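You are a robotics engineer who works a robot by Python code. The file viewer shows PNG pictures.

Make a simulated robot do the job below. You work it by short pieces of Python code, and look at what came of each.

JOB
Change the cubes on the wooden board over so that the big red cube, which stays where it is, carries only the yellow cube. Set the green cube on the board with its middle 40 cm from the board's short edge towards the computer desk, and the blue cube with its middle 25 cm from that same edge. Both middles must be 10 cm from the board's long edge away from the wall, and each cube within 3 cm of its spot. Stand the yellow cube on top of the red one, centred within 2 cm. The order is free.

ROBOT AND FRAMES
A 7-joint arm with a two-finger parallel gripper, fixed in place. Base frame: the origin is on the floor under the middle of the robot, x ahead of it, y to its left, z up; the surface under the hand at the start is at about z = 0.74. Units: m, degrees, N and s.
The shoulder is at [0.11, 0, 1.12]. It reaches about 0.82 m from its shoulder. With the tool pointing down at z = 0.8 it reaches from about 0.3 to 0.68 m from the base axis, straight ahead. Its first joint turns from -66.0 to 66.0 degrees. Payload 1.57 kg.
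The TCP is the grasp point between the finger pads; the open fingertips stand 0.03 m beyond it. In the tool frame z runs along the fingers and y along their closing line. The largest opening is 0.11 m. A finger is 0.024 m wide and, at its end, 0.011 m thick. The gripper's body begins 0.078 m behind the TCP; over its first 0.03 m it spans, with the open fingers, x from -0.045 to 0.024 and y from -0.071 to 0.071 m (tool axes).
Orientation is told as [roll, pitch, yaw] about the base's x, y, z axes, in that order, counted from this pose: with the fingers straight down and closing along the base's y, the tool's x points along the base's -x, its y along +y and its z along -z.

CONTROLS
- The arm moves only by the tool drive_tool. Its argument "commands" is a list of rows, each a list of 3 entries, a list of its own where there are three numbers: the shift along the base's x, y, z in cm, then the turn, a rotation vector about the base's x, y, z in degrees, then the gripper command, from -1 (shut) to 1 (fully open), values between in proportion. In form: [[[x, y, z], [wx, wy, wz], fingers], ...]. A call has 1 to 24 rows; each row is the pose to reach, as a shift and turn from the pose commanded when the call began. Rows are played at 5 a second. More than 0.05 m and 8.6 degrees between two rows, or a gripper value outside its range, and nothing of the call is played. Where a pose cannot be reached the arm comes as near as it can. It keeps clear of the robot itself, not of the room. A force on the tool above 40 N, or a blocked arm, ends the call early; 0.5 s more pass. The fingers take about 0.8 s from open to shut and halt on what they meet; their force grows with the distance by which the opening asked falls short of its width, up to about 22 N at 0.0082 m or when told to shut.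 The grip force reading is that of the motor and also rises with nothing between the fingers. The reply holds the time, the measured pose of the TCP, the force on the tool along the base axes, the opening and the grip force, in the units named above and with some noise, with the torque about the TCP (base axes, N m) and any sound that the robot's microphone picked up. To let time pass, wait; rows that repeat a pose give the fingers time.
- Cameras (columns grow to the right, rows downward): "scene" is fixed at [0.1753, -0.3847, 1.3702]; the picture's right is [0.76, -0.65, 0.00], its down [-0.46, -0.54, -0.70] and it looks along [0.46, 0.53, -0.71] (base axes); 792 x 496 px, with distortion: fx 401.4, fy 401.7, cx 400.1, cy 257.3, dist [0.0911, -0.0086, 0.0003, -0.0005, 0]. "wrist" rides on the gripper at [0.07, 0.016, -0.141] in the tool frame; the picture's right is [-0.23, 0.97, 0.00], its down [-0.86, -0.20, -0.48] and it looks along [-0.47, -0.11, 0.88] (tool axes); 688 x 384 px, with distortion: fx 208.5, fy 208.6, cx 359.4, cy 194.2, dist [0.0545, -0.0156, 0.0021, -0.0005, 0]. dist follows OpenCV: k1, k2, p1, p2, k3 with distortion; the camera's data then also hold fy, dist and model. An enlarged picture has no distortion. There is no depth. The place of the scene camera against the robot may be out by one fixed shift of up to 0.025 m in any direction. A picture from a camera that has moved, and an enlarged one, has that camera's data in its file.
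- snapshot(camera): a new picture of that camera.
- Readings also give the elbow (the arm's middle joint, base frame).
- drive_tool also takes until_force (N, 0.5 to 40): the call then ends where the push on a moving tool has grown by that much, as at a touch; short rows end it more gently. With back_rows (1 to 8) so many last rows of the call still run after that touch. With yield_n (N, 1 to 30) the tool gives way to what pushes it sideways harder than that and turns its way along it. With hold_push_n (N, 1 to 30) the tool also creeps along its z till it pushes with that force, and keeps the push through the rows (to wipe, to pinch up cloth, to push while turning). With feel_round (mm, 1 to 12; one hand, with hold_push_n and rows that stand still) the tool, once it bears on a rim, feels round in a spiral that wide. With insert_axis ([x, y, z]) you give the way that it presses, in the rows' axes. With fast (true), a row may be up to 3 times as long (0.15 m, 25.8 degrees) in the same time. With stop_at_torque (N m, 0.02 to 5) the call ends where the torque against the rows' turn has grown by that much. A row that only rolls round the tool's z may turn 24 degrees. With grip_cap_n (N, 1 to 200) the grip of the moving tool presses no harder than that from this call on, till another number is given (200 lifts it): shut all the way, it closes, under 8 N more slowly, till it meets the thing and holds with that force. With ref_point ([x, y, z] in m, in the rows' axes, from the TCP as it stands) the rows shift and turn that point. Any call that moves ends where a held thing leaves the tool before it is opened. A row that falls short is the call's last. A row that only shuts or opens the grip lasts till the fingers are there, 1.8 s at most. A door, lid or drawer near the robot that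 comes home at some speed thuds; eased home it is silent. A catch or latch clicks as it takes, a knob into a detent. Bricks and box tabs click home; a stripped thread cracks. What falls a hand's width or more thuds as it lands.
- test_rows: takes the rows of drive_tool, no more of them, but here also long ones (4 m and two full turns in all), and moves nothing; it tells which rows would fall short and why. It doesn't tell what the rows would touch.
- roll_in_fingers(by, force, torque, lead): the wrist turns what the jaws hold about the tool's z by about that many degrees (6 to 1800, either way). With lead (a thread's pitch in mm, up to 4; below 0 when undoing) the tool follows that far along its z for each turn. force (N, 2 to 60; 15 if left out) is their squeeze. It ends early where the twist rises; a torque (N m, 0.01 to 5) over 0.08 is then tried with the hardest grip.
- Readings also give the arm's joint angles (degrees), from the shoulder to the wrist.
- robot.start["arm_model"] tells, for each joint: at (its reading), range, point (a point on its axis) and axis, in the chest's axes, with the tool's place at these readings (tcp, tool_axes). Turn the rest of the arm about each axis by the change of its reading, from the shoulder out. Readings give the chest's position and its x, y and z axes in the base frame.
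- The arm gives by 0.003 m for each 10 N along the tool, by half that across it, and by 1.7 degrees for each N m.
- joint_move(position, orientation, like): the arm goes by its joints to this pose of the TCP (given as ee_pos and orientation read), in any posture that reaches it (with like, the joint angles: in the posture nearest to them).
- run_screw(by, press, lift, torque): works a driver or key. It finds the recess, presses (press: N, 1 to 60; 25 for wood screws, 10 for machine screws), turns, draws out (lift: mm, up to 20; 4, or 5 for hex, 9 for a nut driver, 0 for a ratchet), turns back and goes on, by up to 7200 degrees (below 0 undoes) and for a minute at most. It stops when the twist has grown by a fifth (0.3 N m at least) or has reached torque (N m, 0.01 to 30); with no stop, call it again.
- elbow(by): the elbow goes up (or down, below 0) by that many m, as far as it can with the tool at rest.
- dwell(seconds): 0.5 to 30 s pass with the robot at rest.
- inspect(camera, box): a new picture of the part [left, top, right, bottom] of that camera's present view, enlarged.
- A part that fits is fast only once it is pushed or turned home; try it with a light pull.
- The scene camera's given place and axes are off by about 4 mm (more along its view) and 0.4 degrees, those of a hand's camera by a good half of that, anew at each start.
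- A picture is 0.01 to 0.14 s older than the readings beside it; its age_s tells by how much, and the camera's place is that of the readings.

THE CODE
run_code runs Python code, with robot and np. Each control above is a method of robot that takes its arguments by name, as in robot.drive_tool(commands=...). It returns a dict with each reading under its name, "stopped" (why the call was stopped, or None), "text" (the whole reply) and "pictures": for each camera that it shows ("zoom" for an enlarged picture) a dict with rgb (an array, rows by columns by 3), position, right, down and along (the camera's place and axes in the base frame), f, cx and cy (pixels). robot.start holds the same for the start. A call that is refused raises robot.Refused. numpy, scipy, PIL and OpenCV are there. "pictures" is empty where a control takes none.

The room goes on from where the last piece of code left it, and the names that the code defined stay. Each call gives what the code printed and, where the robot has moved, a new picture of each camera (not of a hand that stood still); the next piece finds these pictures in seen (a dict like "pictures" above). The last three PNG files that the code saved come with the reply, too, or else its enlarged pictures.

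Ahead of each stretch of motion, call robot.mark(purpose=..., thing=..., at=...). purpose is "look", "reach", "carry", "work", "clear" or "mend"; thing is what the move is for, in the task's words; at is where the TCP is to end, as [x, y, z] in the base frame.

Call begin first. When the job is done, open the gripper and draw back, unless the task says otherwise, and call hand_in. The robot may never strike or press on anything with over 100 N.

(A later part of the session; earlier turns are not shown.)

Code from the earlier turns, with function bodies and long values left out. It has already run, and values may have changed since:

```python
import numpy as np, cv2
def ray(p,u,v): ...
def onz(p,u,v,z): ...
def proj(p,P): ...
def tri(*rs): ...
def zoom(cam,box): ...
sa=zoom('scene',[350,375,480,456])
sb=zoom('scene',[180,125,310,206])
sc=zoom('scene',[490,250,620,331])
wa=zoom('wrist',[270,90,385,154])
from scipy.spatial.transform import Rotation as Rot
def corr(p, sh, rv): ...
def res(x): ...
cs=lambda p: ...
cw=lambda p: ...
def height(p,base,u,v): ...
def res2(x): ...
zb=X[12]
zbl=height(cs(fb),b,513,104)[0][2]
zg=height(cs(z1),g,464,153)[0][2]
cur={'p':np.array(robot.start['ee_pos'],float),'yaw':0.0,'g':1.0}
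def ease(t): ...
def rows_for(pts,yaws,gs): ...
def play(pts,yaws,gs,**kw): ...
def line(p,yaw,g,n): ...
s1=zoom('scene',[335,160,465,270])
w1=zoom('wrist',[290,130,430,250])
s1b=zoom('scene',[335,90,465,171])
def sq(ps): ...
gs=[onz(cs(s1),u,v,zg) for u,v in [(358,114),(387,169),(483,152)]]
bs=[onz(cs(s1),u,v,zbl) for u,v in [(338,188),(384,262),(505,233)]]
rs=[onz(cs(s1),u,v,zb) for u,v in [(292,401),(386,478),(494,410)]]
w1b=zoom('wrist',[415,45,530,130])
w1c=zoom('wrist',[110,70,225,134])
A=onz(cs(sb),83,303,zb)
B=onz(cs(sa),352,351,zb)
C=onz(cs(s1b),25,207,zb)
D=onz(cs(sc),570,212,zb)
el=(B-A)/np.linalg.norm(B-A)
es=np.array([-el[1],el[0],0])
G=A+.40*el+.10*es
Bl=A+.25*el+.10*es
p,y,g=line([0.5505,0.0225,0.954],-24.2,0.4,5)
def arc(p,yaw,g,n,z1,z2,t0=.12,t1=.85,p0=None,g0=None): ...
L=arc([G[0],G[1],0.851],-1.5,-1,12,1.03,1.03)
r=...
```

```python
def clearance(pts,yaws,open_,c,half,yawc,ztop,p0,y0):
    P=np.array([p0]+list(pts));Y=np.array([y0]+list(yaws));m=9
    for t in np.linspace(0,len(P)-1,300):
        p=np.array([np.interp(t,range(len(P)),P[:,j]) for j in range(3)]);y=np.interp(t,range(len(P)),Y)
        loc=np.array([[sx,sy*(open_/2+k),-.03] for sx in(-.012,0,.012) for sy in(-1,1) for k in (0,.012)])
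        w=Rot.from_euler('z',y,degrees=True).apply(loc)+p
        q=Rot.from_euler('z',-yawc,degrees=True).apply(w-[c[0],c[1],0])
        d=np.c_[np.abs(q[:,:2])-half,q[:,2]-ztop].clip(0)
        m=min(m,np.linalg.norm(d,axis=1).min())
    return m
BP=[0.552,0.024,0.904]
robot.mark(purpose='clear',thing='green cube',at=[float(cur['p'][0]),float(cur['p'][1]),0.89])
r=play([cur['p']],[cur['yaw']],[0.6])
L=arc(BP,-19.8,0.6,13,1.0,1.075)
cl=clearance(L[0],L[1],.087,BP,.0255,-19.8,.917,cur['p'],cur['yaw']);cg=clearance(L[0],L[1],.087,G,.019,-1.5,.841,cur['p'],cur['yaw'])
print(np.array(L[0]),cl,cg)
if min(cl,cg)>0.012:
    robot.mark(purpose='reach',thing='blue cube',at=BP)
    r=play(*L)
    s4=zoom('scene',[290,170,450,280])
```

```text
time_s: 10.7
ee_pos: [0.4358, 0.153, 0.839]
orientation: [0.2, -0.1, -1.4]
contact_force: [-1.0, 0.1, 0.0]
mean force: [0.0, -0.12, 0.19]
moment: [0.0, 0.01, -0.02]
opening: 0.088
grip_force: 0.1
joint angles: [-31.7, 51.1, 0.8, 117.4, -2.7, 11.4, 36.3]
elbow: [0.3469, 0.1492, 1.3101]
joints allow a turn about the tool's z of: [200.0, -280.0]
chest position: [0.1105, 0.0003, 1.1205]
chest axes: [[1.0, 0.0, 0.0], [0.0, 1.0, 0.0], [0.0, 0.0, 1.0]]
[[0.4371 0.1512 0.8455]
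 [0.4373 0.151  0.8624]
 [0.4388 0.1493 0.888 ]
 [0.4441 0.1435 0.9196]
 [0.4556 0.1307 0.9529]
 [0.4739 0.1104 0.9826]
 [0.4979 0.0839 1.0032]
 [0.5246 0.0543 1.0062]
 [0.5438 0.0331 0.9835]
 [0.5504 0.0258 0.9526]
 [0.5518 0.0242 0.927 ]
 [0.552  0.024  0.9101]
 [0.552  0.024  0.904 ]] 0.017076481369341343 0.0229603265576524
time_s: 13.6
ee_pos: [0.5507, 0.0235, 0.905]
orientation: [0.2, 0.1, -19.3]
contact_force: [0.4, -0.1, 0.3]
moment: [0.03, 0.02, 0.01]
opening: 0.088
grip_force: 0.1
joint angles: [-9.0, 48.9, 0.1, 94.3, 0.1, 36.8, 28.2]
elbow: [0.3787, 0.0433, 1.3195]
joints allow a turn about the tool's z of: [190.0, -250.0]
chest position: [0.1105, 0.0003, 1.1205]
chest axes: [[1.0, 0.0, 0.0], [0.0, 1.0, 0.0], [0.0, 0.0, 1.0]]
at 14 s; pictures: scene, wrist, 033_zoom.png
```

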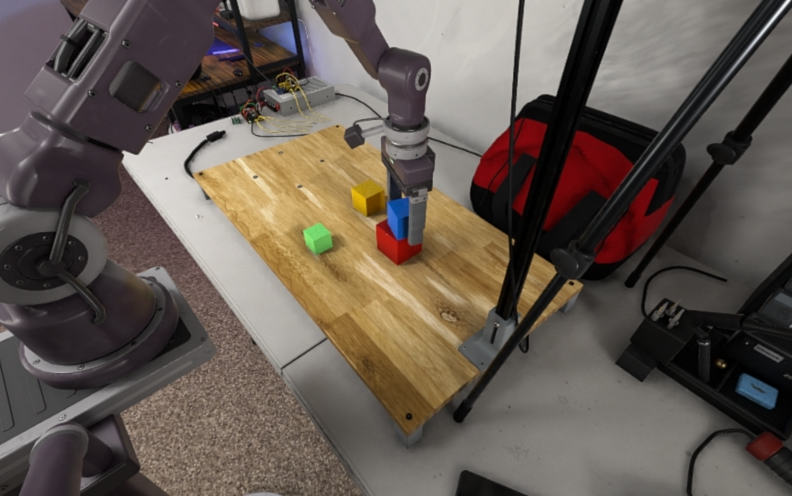

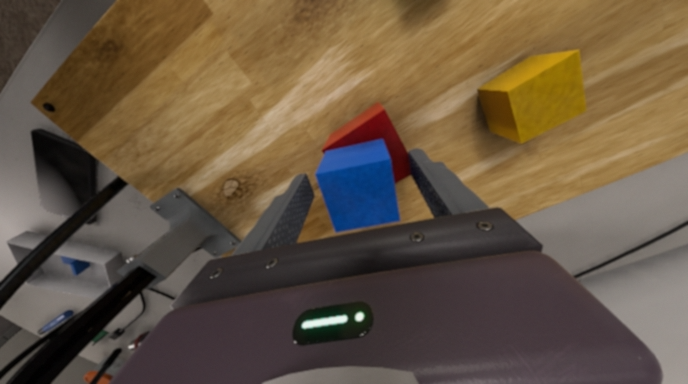

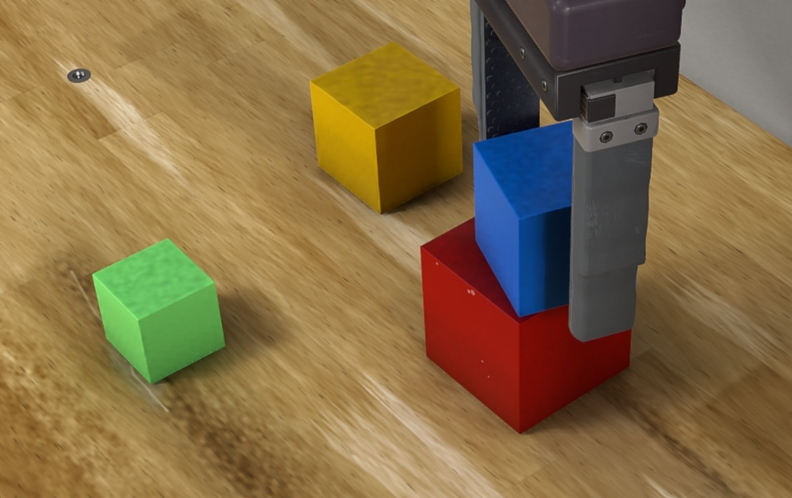

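```python
r=play([cur['p']],[cur['yaw']],[-1])
assert 0.045<r['opening']<0.055
L=arc([Bl[0]+.001,Bl[1],0.850],-1.5,-1,14,0.99,0.98)
print(np.array(L[0]),robot.test_rows(commands=rows_for(*L))['text'])
robot.mark(purpose='carry',thing='blue cube',at=[float(Bl[0]),float(Bl[1]),0.841])
r=play(*L)
if not r['stopped']:
    r=play([[Bl[0]+.001,Bl[1],z] for z in (.846,.843,.841,.839,.837,.835,.833)],[-1.5]*7,[-1]*7,until_force=2.5)
s5=zoom('scene',[200,140,360,260])
```

```text
time_s: 15.2
ee_pos: [0.5508, 0.0234, 0.9053]
orientation: [0.2, -0.1, -19.5]
contact_force: [-0.3, -0.7, -0.1]
mean force: [0.19, 0.08, -0.21]
moment: [-0.01, 0.02, 0.03]
opening: 0.0502
grip_force: 21.4
joint angles: [-9.0, 48.9, 0.0, 94.3, 0.2, 36.7, 28.4]
elbow: [0.3787, 0.0433, 1.3195]
joints allow a turn about the tool's z of: [190.0, -250.0]
chest position: [0.1105, 0.0003, 1.1205]
chest axes: [[1.0, 0.0, 0.0], [0.0, 1.0, 0.0], [0.0, 0.0, 1.0]]
[[0.552  0.024  0.9097]
 [0.551  0.0265 0.9253]
 [0.5453 0.0409 0.9437]
 [0.5347 0.0675 0.9558]
 [0.5215 0.1009 0.9618]
 [0.5068 0.1378 0.963 ]
 [0.4916 0.1763 0.9597]
 [0.4766 0.2141 0.9519]
 [0.4627 0.249  0.9389]
 [0.4513 0.2777 0.9197]
 [0.4444 0.2953 0.8951]
 [0.4421 0.301  0.8716]
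 [0.4418 0.3018 0.8557]
 [0.4418 0.3018 0.85  ]] every row is in reach
time_s: 18.4
ee_pos: [0.4411, 0.3024, 0.8521]
orientation: [0.0, -0.2, -1.1]
contact_force: [0.1, 0.6, -0.5]
moment: [0.01, -0.03, -0.02]
opening: 0.0503
grip_force: 21.4
joint angles: [-47.6, 56.5, 1.1, 92.3, -1.9, 31.1, 51.1]
elbow: [0.3077, 0.2198, 1.2812]
joints allow a turn about the tool's z of: [150.0, -280.0]
chest position: [0.1105, 0.0003, 1.1205]
chest axes: [[1.0, 0.0, 0.0], [0.0, 1.0, 0.0], [0.0, 0.0, 1.0]]
time_s: 19.9
ee_pos: [0.4412, 0.3019, 0.841]
orientation: [0.0, -0.2, -1.1]
contact_force: [0.3, 0.8, 0.7]
moment: [0.07, 0.01, -0.02]
opening: 0.0503
grip_force: 21.4
joint angles: [-47.8, 57.9, 1.1, 92.1, -1.9, 30.0, 51.2]
elbow: [0.3115, 0.2223, 1.2772]
joints allow a turn about the tool's z of: [150.0, -280.0]
chest position: [0.1105, 0.0003, 1.1205]
chest axes: [[1.0, 0.0, 0.0], [0.0, 1.0, 0.0], [0.0, 0.0, 1.0]]
stopped in row 5: the force on the tool changed by as much as was asked; the commanded pose now lies on the row's line, as far along as the tool got
at 20 s; pictures: scene, wrist, 039_zoom.png
```

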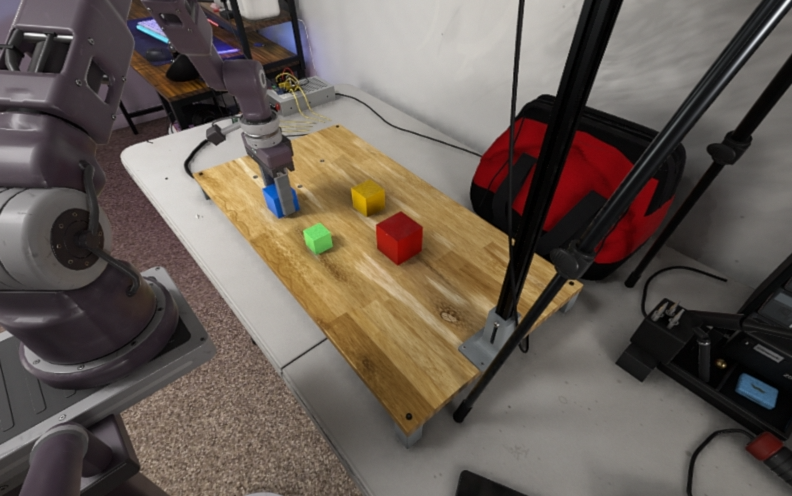

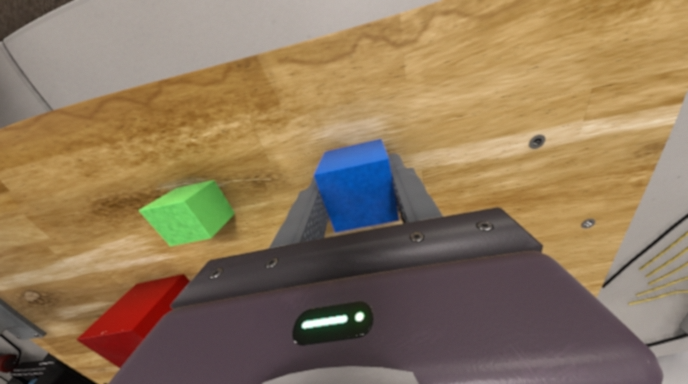

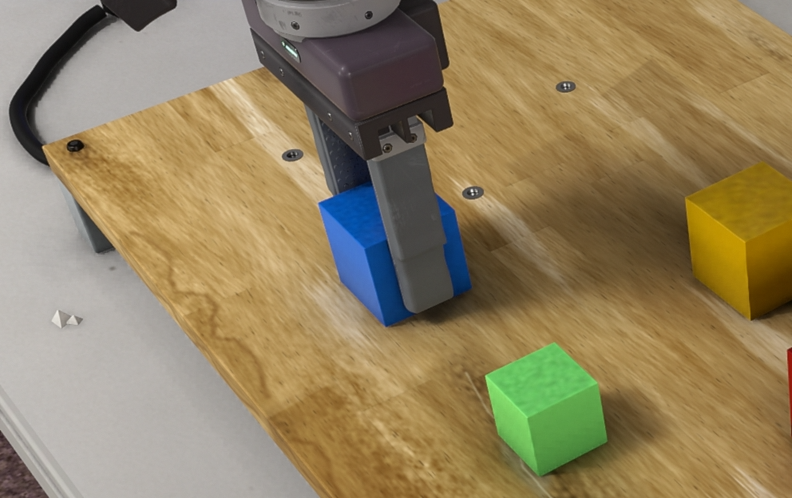

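```python
YP=[0.5875,0.183,0.841]
L=arc(YP,0.0,0.6,13,0.975,0.985,g0=0.6)
cl=clearance(L[0],L[1],.087,YP,.0255,0,.853,cur['p'],cur['yaw']);cg=clearance(L[0],L[1],.087,Bl,.0255,-1.5,.853,cur['p'],cur['yaw'])
print(np.array(L[0]),cl,cg)
assert min(cl,cg)>0.014
robot.mark(purpose='clear',thing='blue cube',at=[float(cur['p'][0]),float(cur['p'][1]),0.90])
r=play([cur['p']],[cur['yaw']],[0.6])
robot.mark(purpose='reach',thing='yellow cube',at=YP)
r=play(*L)
s6=zoom('scene',[290,170,450,280])
```

```text
[[0.4412 0.3019 0.8466]
 [0.4415 0.3016 0.8621]
 [0.4442 0.2995 0.8854]
 [0.4539 0.2916 0.9124]
 [0.4737 0.2755 0.9352]
 [0.5007 0.2536 0.9477]
 [0.5301 0.2297 0.9485]
 [0.5572 0.2076 0.9366]
 [0.5764 0.192  0.9131]
 [0.585  0.185  0.8855]
 [0.5872 0.1832 0.8621]
 [0.5875 0.183  0.8466]
 [0.5875 0.183  0.841 ]] 0.016085026952698925 0.015730974869512217
time_s: 20.9
ee_pos: [0.4412, 0.3019, 0.841]
orientation: [0.0, -0.2, -1.1]
contact_force: [-0.9, 0.2, -0.2]
mean force: [-0.13, 0.0, 0.07]
moment: [-0.02, 0.02, 0.0]
opening: 0.0878
grip_force: 0.1
joint angles: [-47.8, 57.9, 1.1, 92.1, -1.9, 30.0, 51.2]
elbow: [0.3115, 0.2223, 1.2772]
joints allow a turn about the tool's z of: [150.0, -280.0]
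chest position: [0.1105, 0.0003, 1.1205]
chest axes: [[1.0, 0.0, 0.0], [0.0, 1.0, 0.0], [0.0, 0.0, 1.0]]
time_s: 23.9
ee_pos: [0.5876, 0.1823, 0.8401]
orientation: [0.0, 0.2, -0.1]
contact_force: [-0.5, 0.0, 0.3]
moment: [0.0, -0.02, 0.0]
opening: 0.0878
grip_force: 0.0
joint angles: [-23.7, 65.9, 5.1, 70.0, -6.5, 44.5, 30.5]
elbow: [0.3977, 0.1283, 1.2337]
joints allow a turn about the tool's z of: [170.0, -240.0]
chest position: [0.1105, 0.0003, 1.1205]
chest axes: [[1.0, 0.0, 0.0], [0.0, 1.0, 0.0], [0.0, 0.0, 1.0]]
at 24 s; pictures: scene, wrist, 043_zoom.png
```

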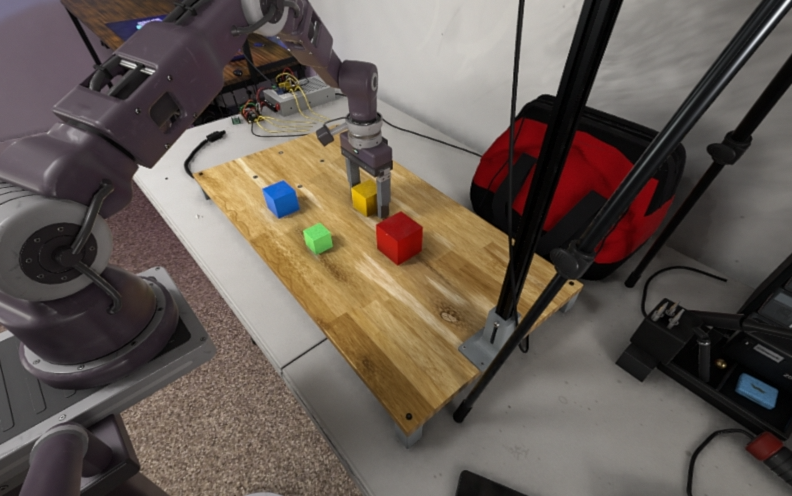

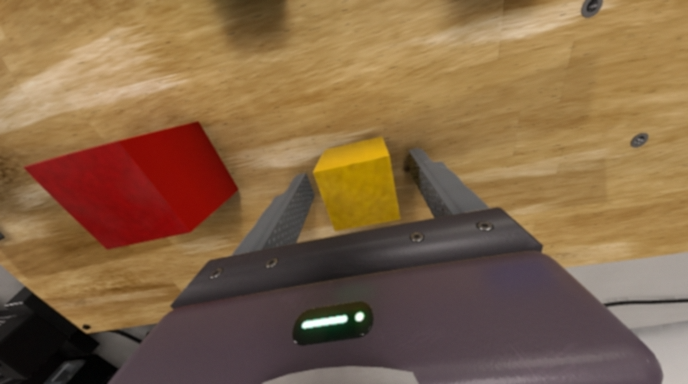

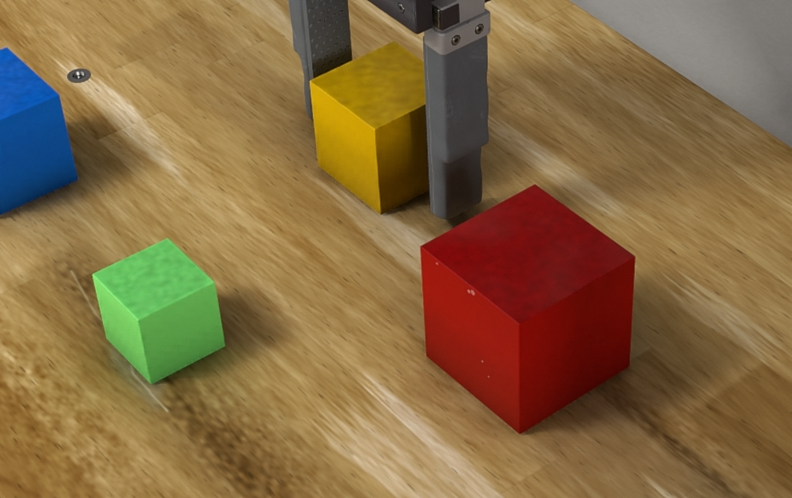

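```python
W=seen['wrist']
rc=sq([onz(cs(s6),u,v,.866) for u,v in [(420,246),(520,322),(635,258),(535,185)]]);print('red scene',rc)
rw=sq([onz(cw(W),u,v,.866) for u,v in [(26,167),(119,141),(190,232),(106,249)]]);print('red wrist',rw)
yw=sq([onz(cw(W),u,v,.853) for u,v in [(314,173),(390,155),(400,219),(333,230)]]);print('yellow wrist',yw)
RP=(rc[0]+rw[0])/2+(cur['p']-yw[0]);print(RP)
assert np.linalg.norm(RP[:2]-[.549,.037])<.006
r=play([cur['p']],[cur['yaw']],[-1])
assert 0.045<r['opening']<0.055
L=arc([RP[0],RP[1],0.914],0.3,-1,11,0.985,0.975)
print(np.array(L[0]))
robot.mark(purpose='carry',thing='yellow cube',at=[float(RP[0]),float(RP[1]),0.904])
r=play(*L)
if not r['stopped']:
    r=play([[RP[0],RP[1],z] for z in (.910,.907,.905,.903,.901,.899,.897)],[.3]*7,[-1]*7,until_force=2.5)
s7=zoom('scene',[335,160,465,270])
```

```text
red scene (array([0.5483, 0.0373, 0.866 ]), array([0.0621, 0.0607, 0.0629, 0.0622]), array([ 0.8991, -1.5528, -0.46  , -0.754 ]))
red wrist (array([0.5496, 0.036 , 0.866 ]), array([0.0621, 0.0626, 0.0632, 0.062 ]), array([ 0.1675, -0.6807, -0.3967, -1.6885]))
yellow wrist (array([0.5878, 0.1824, 0.853 ]), array([0.0508, 0.0502, 0.0514, 0.048 ]), array([ 0.7525, -0.8543, -1.6835, -1.5906]))
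[0.5487 0.0373 0.854 ]
time_s: 25.0
ee_pos: [0.5877, 0.1824, 0.8403]
orientation: [0.0, 0.1, -0.1]
contact_force: [0.5, -1.0, 0.2]
mean force: [0.04, -0.12, -0.12]
moment: [0.0, -0.02, -0.01]
opening: 0.0502
grip_force: 21.5
joint angles: [-23.7, 65.9, 5.0, 70.1, -6.4, 44.4, 30.5]
elbow: [0.3977, 0.1283, 1.2337]
joints allow a turn about the tool's z of: [170.0, -240.0]
chest position: [0.1105, 0.0003, 1.1205]
chest axes: [[1.0, 0.0, 0.0], [0.0, 1.0, 0.0], [0.0, 0.0, 1.0]]
[[0.5875 0.183  0.847 ]
 [0.5874 0.1827 0.8633]
 [0.5867 0.1801 0.8876]
 [0.5842 0.1706 0.9161]
 [0.5785 0.1493 0.9412]
 [0.5704 0.1189 0.9557]
 [0.5618 0.0866 0.9588]
 [0.5543 0.0584 0.9518]
 [0.5497 0.041  0.9358]
 [0.5487 0.0374 0.92  ]
 [0.5487 0.0373 0.914 ]]
time_s: 27.6
ee_pos: [0.5489, 0.0381, 0.9138]
orientation: [0.0, 0.2, -0.1]
contact_force: [0.4, 0.4, -0.3]
moment: [-0.02, 0.04, -0.01]
opening: 0.0502
grip_force: 21.8
joint angles: [-8.8, 47.5, 3.4, 95.0, -4.0, 37.8, 14.4]
elbow: [0.3719, 0.0427, 1.3264]
joints allow a turn about the tool's z of: [200.0, -240.0]
chest position: [0.1105, 0.0003, 1.1205]
chest axes: [[1.0, 0.0, 0.0], [0.0, 1.0, 0.0], [0.0, 0.0, 1.0]]
time_s: 29.3
ee_pos: [0.5489, 0.039, 0.9038]
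orientation: [0.0, 0.1, -0.1]
contact_force: [-0.5, -0.6, -0.2]
moment: [0.0, 0.02, 0.03]
opening: 0.0502
grip_force: 22.7
joint angles: [-8.9, 48.7, 3.3, 95.2, -4.1, 36.3, 14.4]
elbow: [0.3768, 0.043, 1.3233]
joints allow a turn about the tool's z of: [200.0, -240.0]
chest position: [0.1105, 0.0003, 1.1205]
chest axes: [[1.0, 0.0, 0.0], [0.0, 1.0, 0.0], [0.0, 0.0, 1.0]]
stopped in row 6: the force on the tool changed by as much as was asked; the commanded pose now lies on the row's line, as far along as the tool got
at 29 s; pictures: scene, wrist, 048_zoom.png
```

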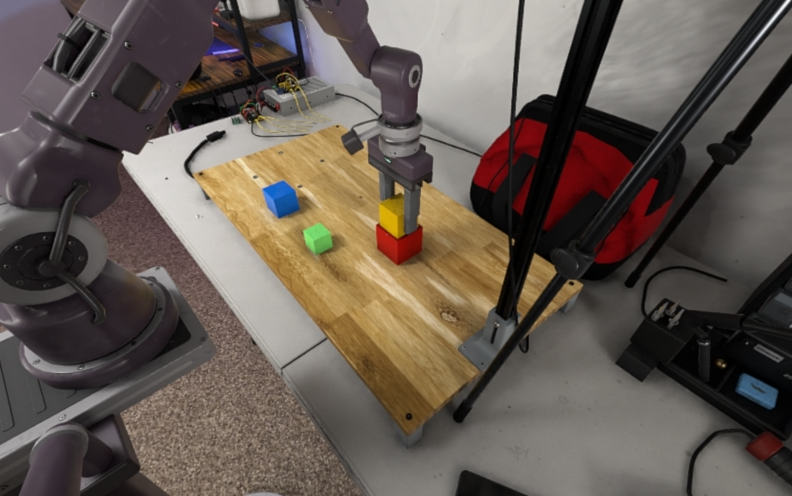

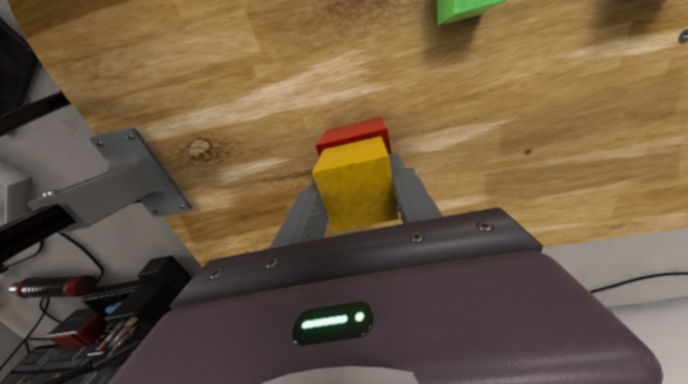

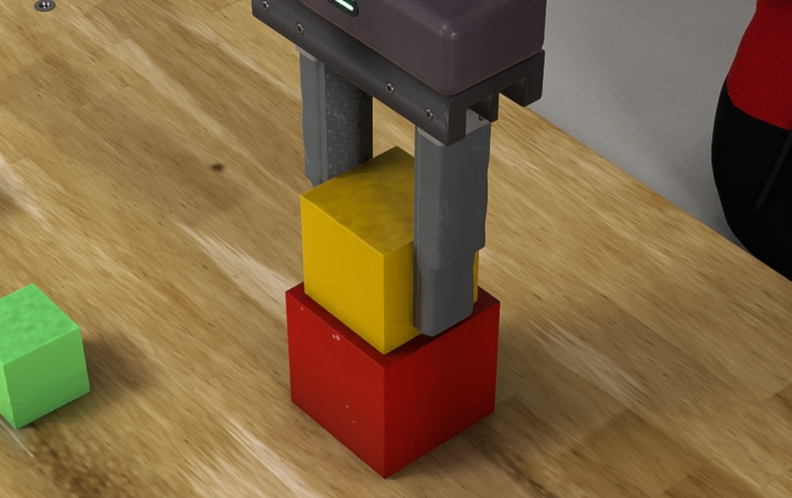

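```python
E=[0.52,0.039,1.07]
robot.mark(purpose='clear',thing='yellow cube',at=E)
r=play([cur['p']],[cur['yaw']],[1.0])
L=arc(E,0,1.0,7,1.03,1.04)
r=play(*L)
s8=zoom('scene',[250,160,440,280]); s9=zoom('scene',[160,100,620,470])
```

```text
time_s: 30.2
ee_pos: [0.5486, 0.0376, 0.9039]
orientation: [0.1, 0.1, 0.2]
contact_force: [1.0, -0.8, 0.9]
mean force: [0.29, 0.19, -0.15]
moment: [0.03, 0.03, -0.02]
opening: 0.11
grip_force: 0.0
joint angles: [-8.7, 48.7, 3.3, 95.5, -4.2, 36.1, 14.0]
elbow: [0.3768, 0.043, 1.3233]
joints allow a turn about the tool's z of: [200.0, -240.0]
chest position: [0.1105, 0.0003, 1.1205]
chest axes: [[1.0, 0.0, 0.0], [0.0, 1.0, 0.0], [0.0, 0.0, 1.0]]
time_s: 32.0
ee_pos: [0.521, 0.0389, 1.0718]
orientation: [0.1, 0.0, 0.2]
contact_force: [0.7, 0.3, 0.3]
moment: [0.02, -0.02, 0.01]
opening: 0.11
grip_force: 0.0
joint angles: [-8.4, 28.1, 5.1, 91.5, -2.7, 60.6, 13.9]
elbow: [0.2862, 0.0286, 1.4012]
joints allow a turn about the tool's z of: [210.0, -240.0]
chest position: [0.1105, 0.0003, 1.1205]
chest axes: [[1.0, 0.0, 0.0], [0.0, 1.0, 0.0], [0.0, 0.0, 1.0]]
at 32 s; pictures: scene, wrist, 052_zoom.png, 053_zoom.png
```

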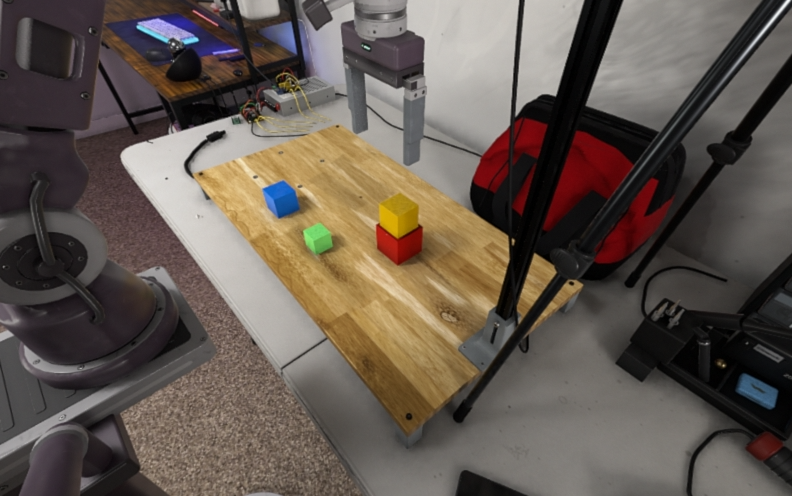

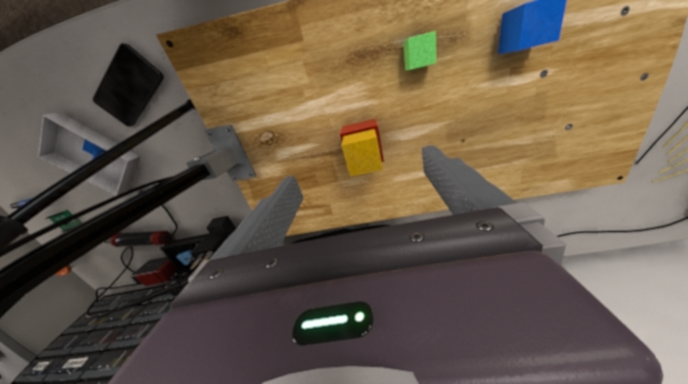

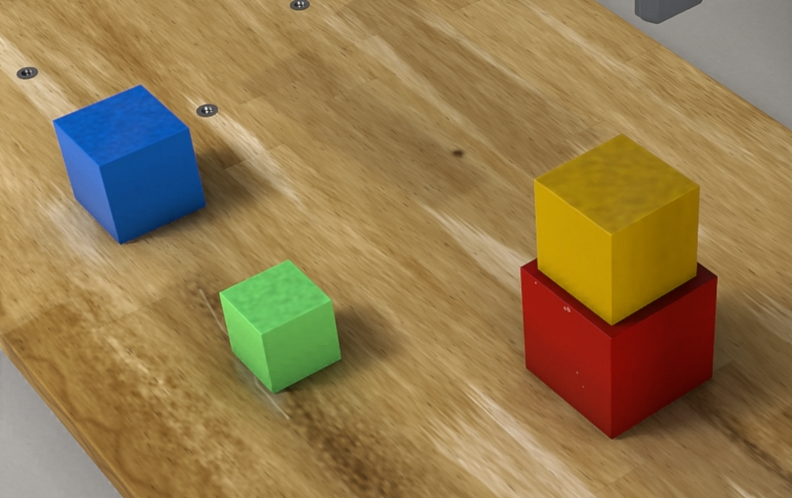

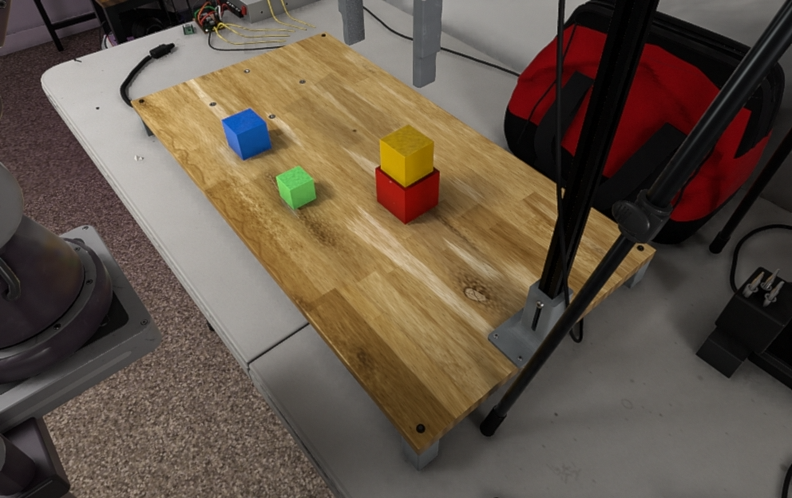

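```python
z0=.8025
A=onz(cs(sb),83,303,z0);B=onz(cs(sa),352,351,z0);el=(B-A)/np.linalg.norm(B-A);es=np.array([-el[1],el[0],0])
out={}
for nm,h,c in [('blue',.0508,[(53,121),(100,167),(189,127),(140,85)]),('green',.038,[(219,293),(260,335),(332,300),(288,260)]),('yellow',.1143,[(534,181),(610,234),(700,185),(622,134)]),('red',.0635,[(520,267),(717,277)])]:
    P=np.mean([onz(cs(s8),u,v,z0+h) for u,v in c],0);out[nm]=P
    print(nm,P,'from short edge %.3f, long edge %.3f'%((P-A)@el,(P-A)@es))
print('yellow-red',(out['yellow']-out['red'])[:2])
W=seen['wrist'];print('wrist check of short edge',[(onz(cw(W),u,v,z0)-A)@el for u,v in [(627,182),(679,43)]])
```

```text
blue [0.4424 0.3018 0.8533] from short edge 0.254, long edge 0.101
green [0.4359 0.1514 0.8405] from short edge 0.405, long edge 0.099
yellow [0.5469 0.0369 0.9168] from short edge 0.516, long edge 0.213
red [0.548  0.0373 0.866 ] from short edge 0.516, long edge 0.214
yellow-red [-0.0011 -0.0005]
wrist check of short edge [np.float64(-0.0016977171789232467), np.float64(0.0032186547420862527)]
at 32 s; pictures: none, as the robot has not moved
```

Request:
hand_in()

```text
Handed in.
```

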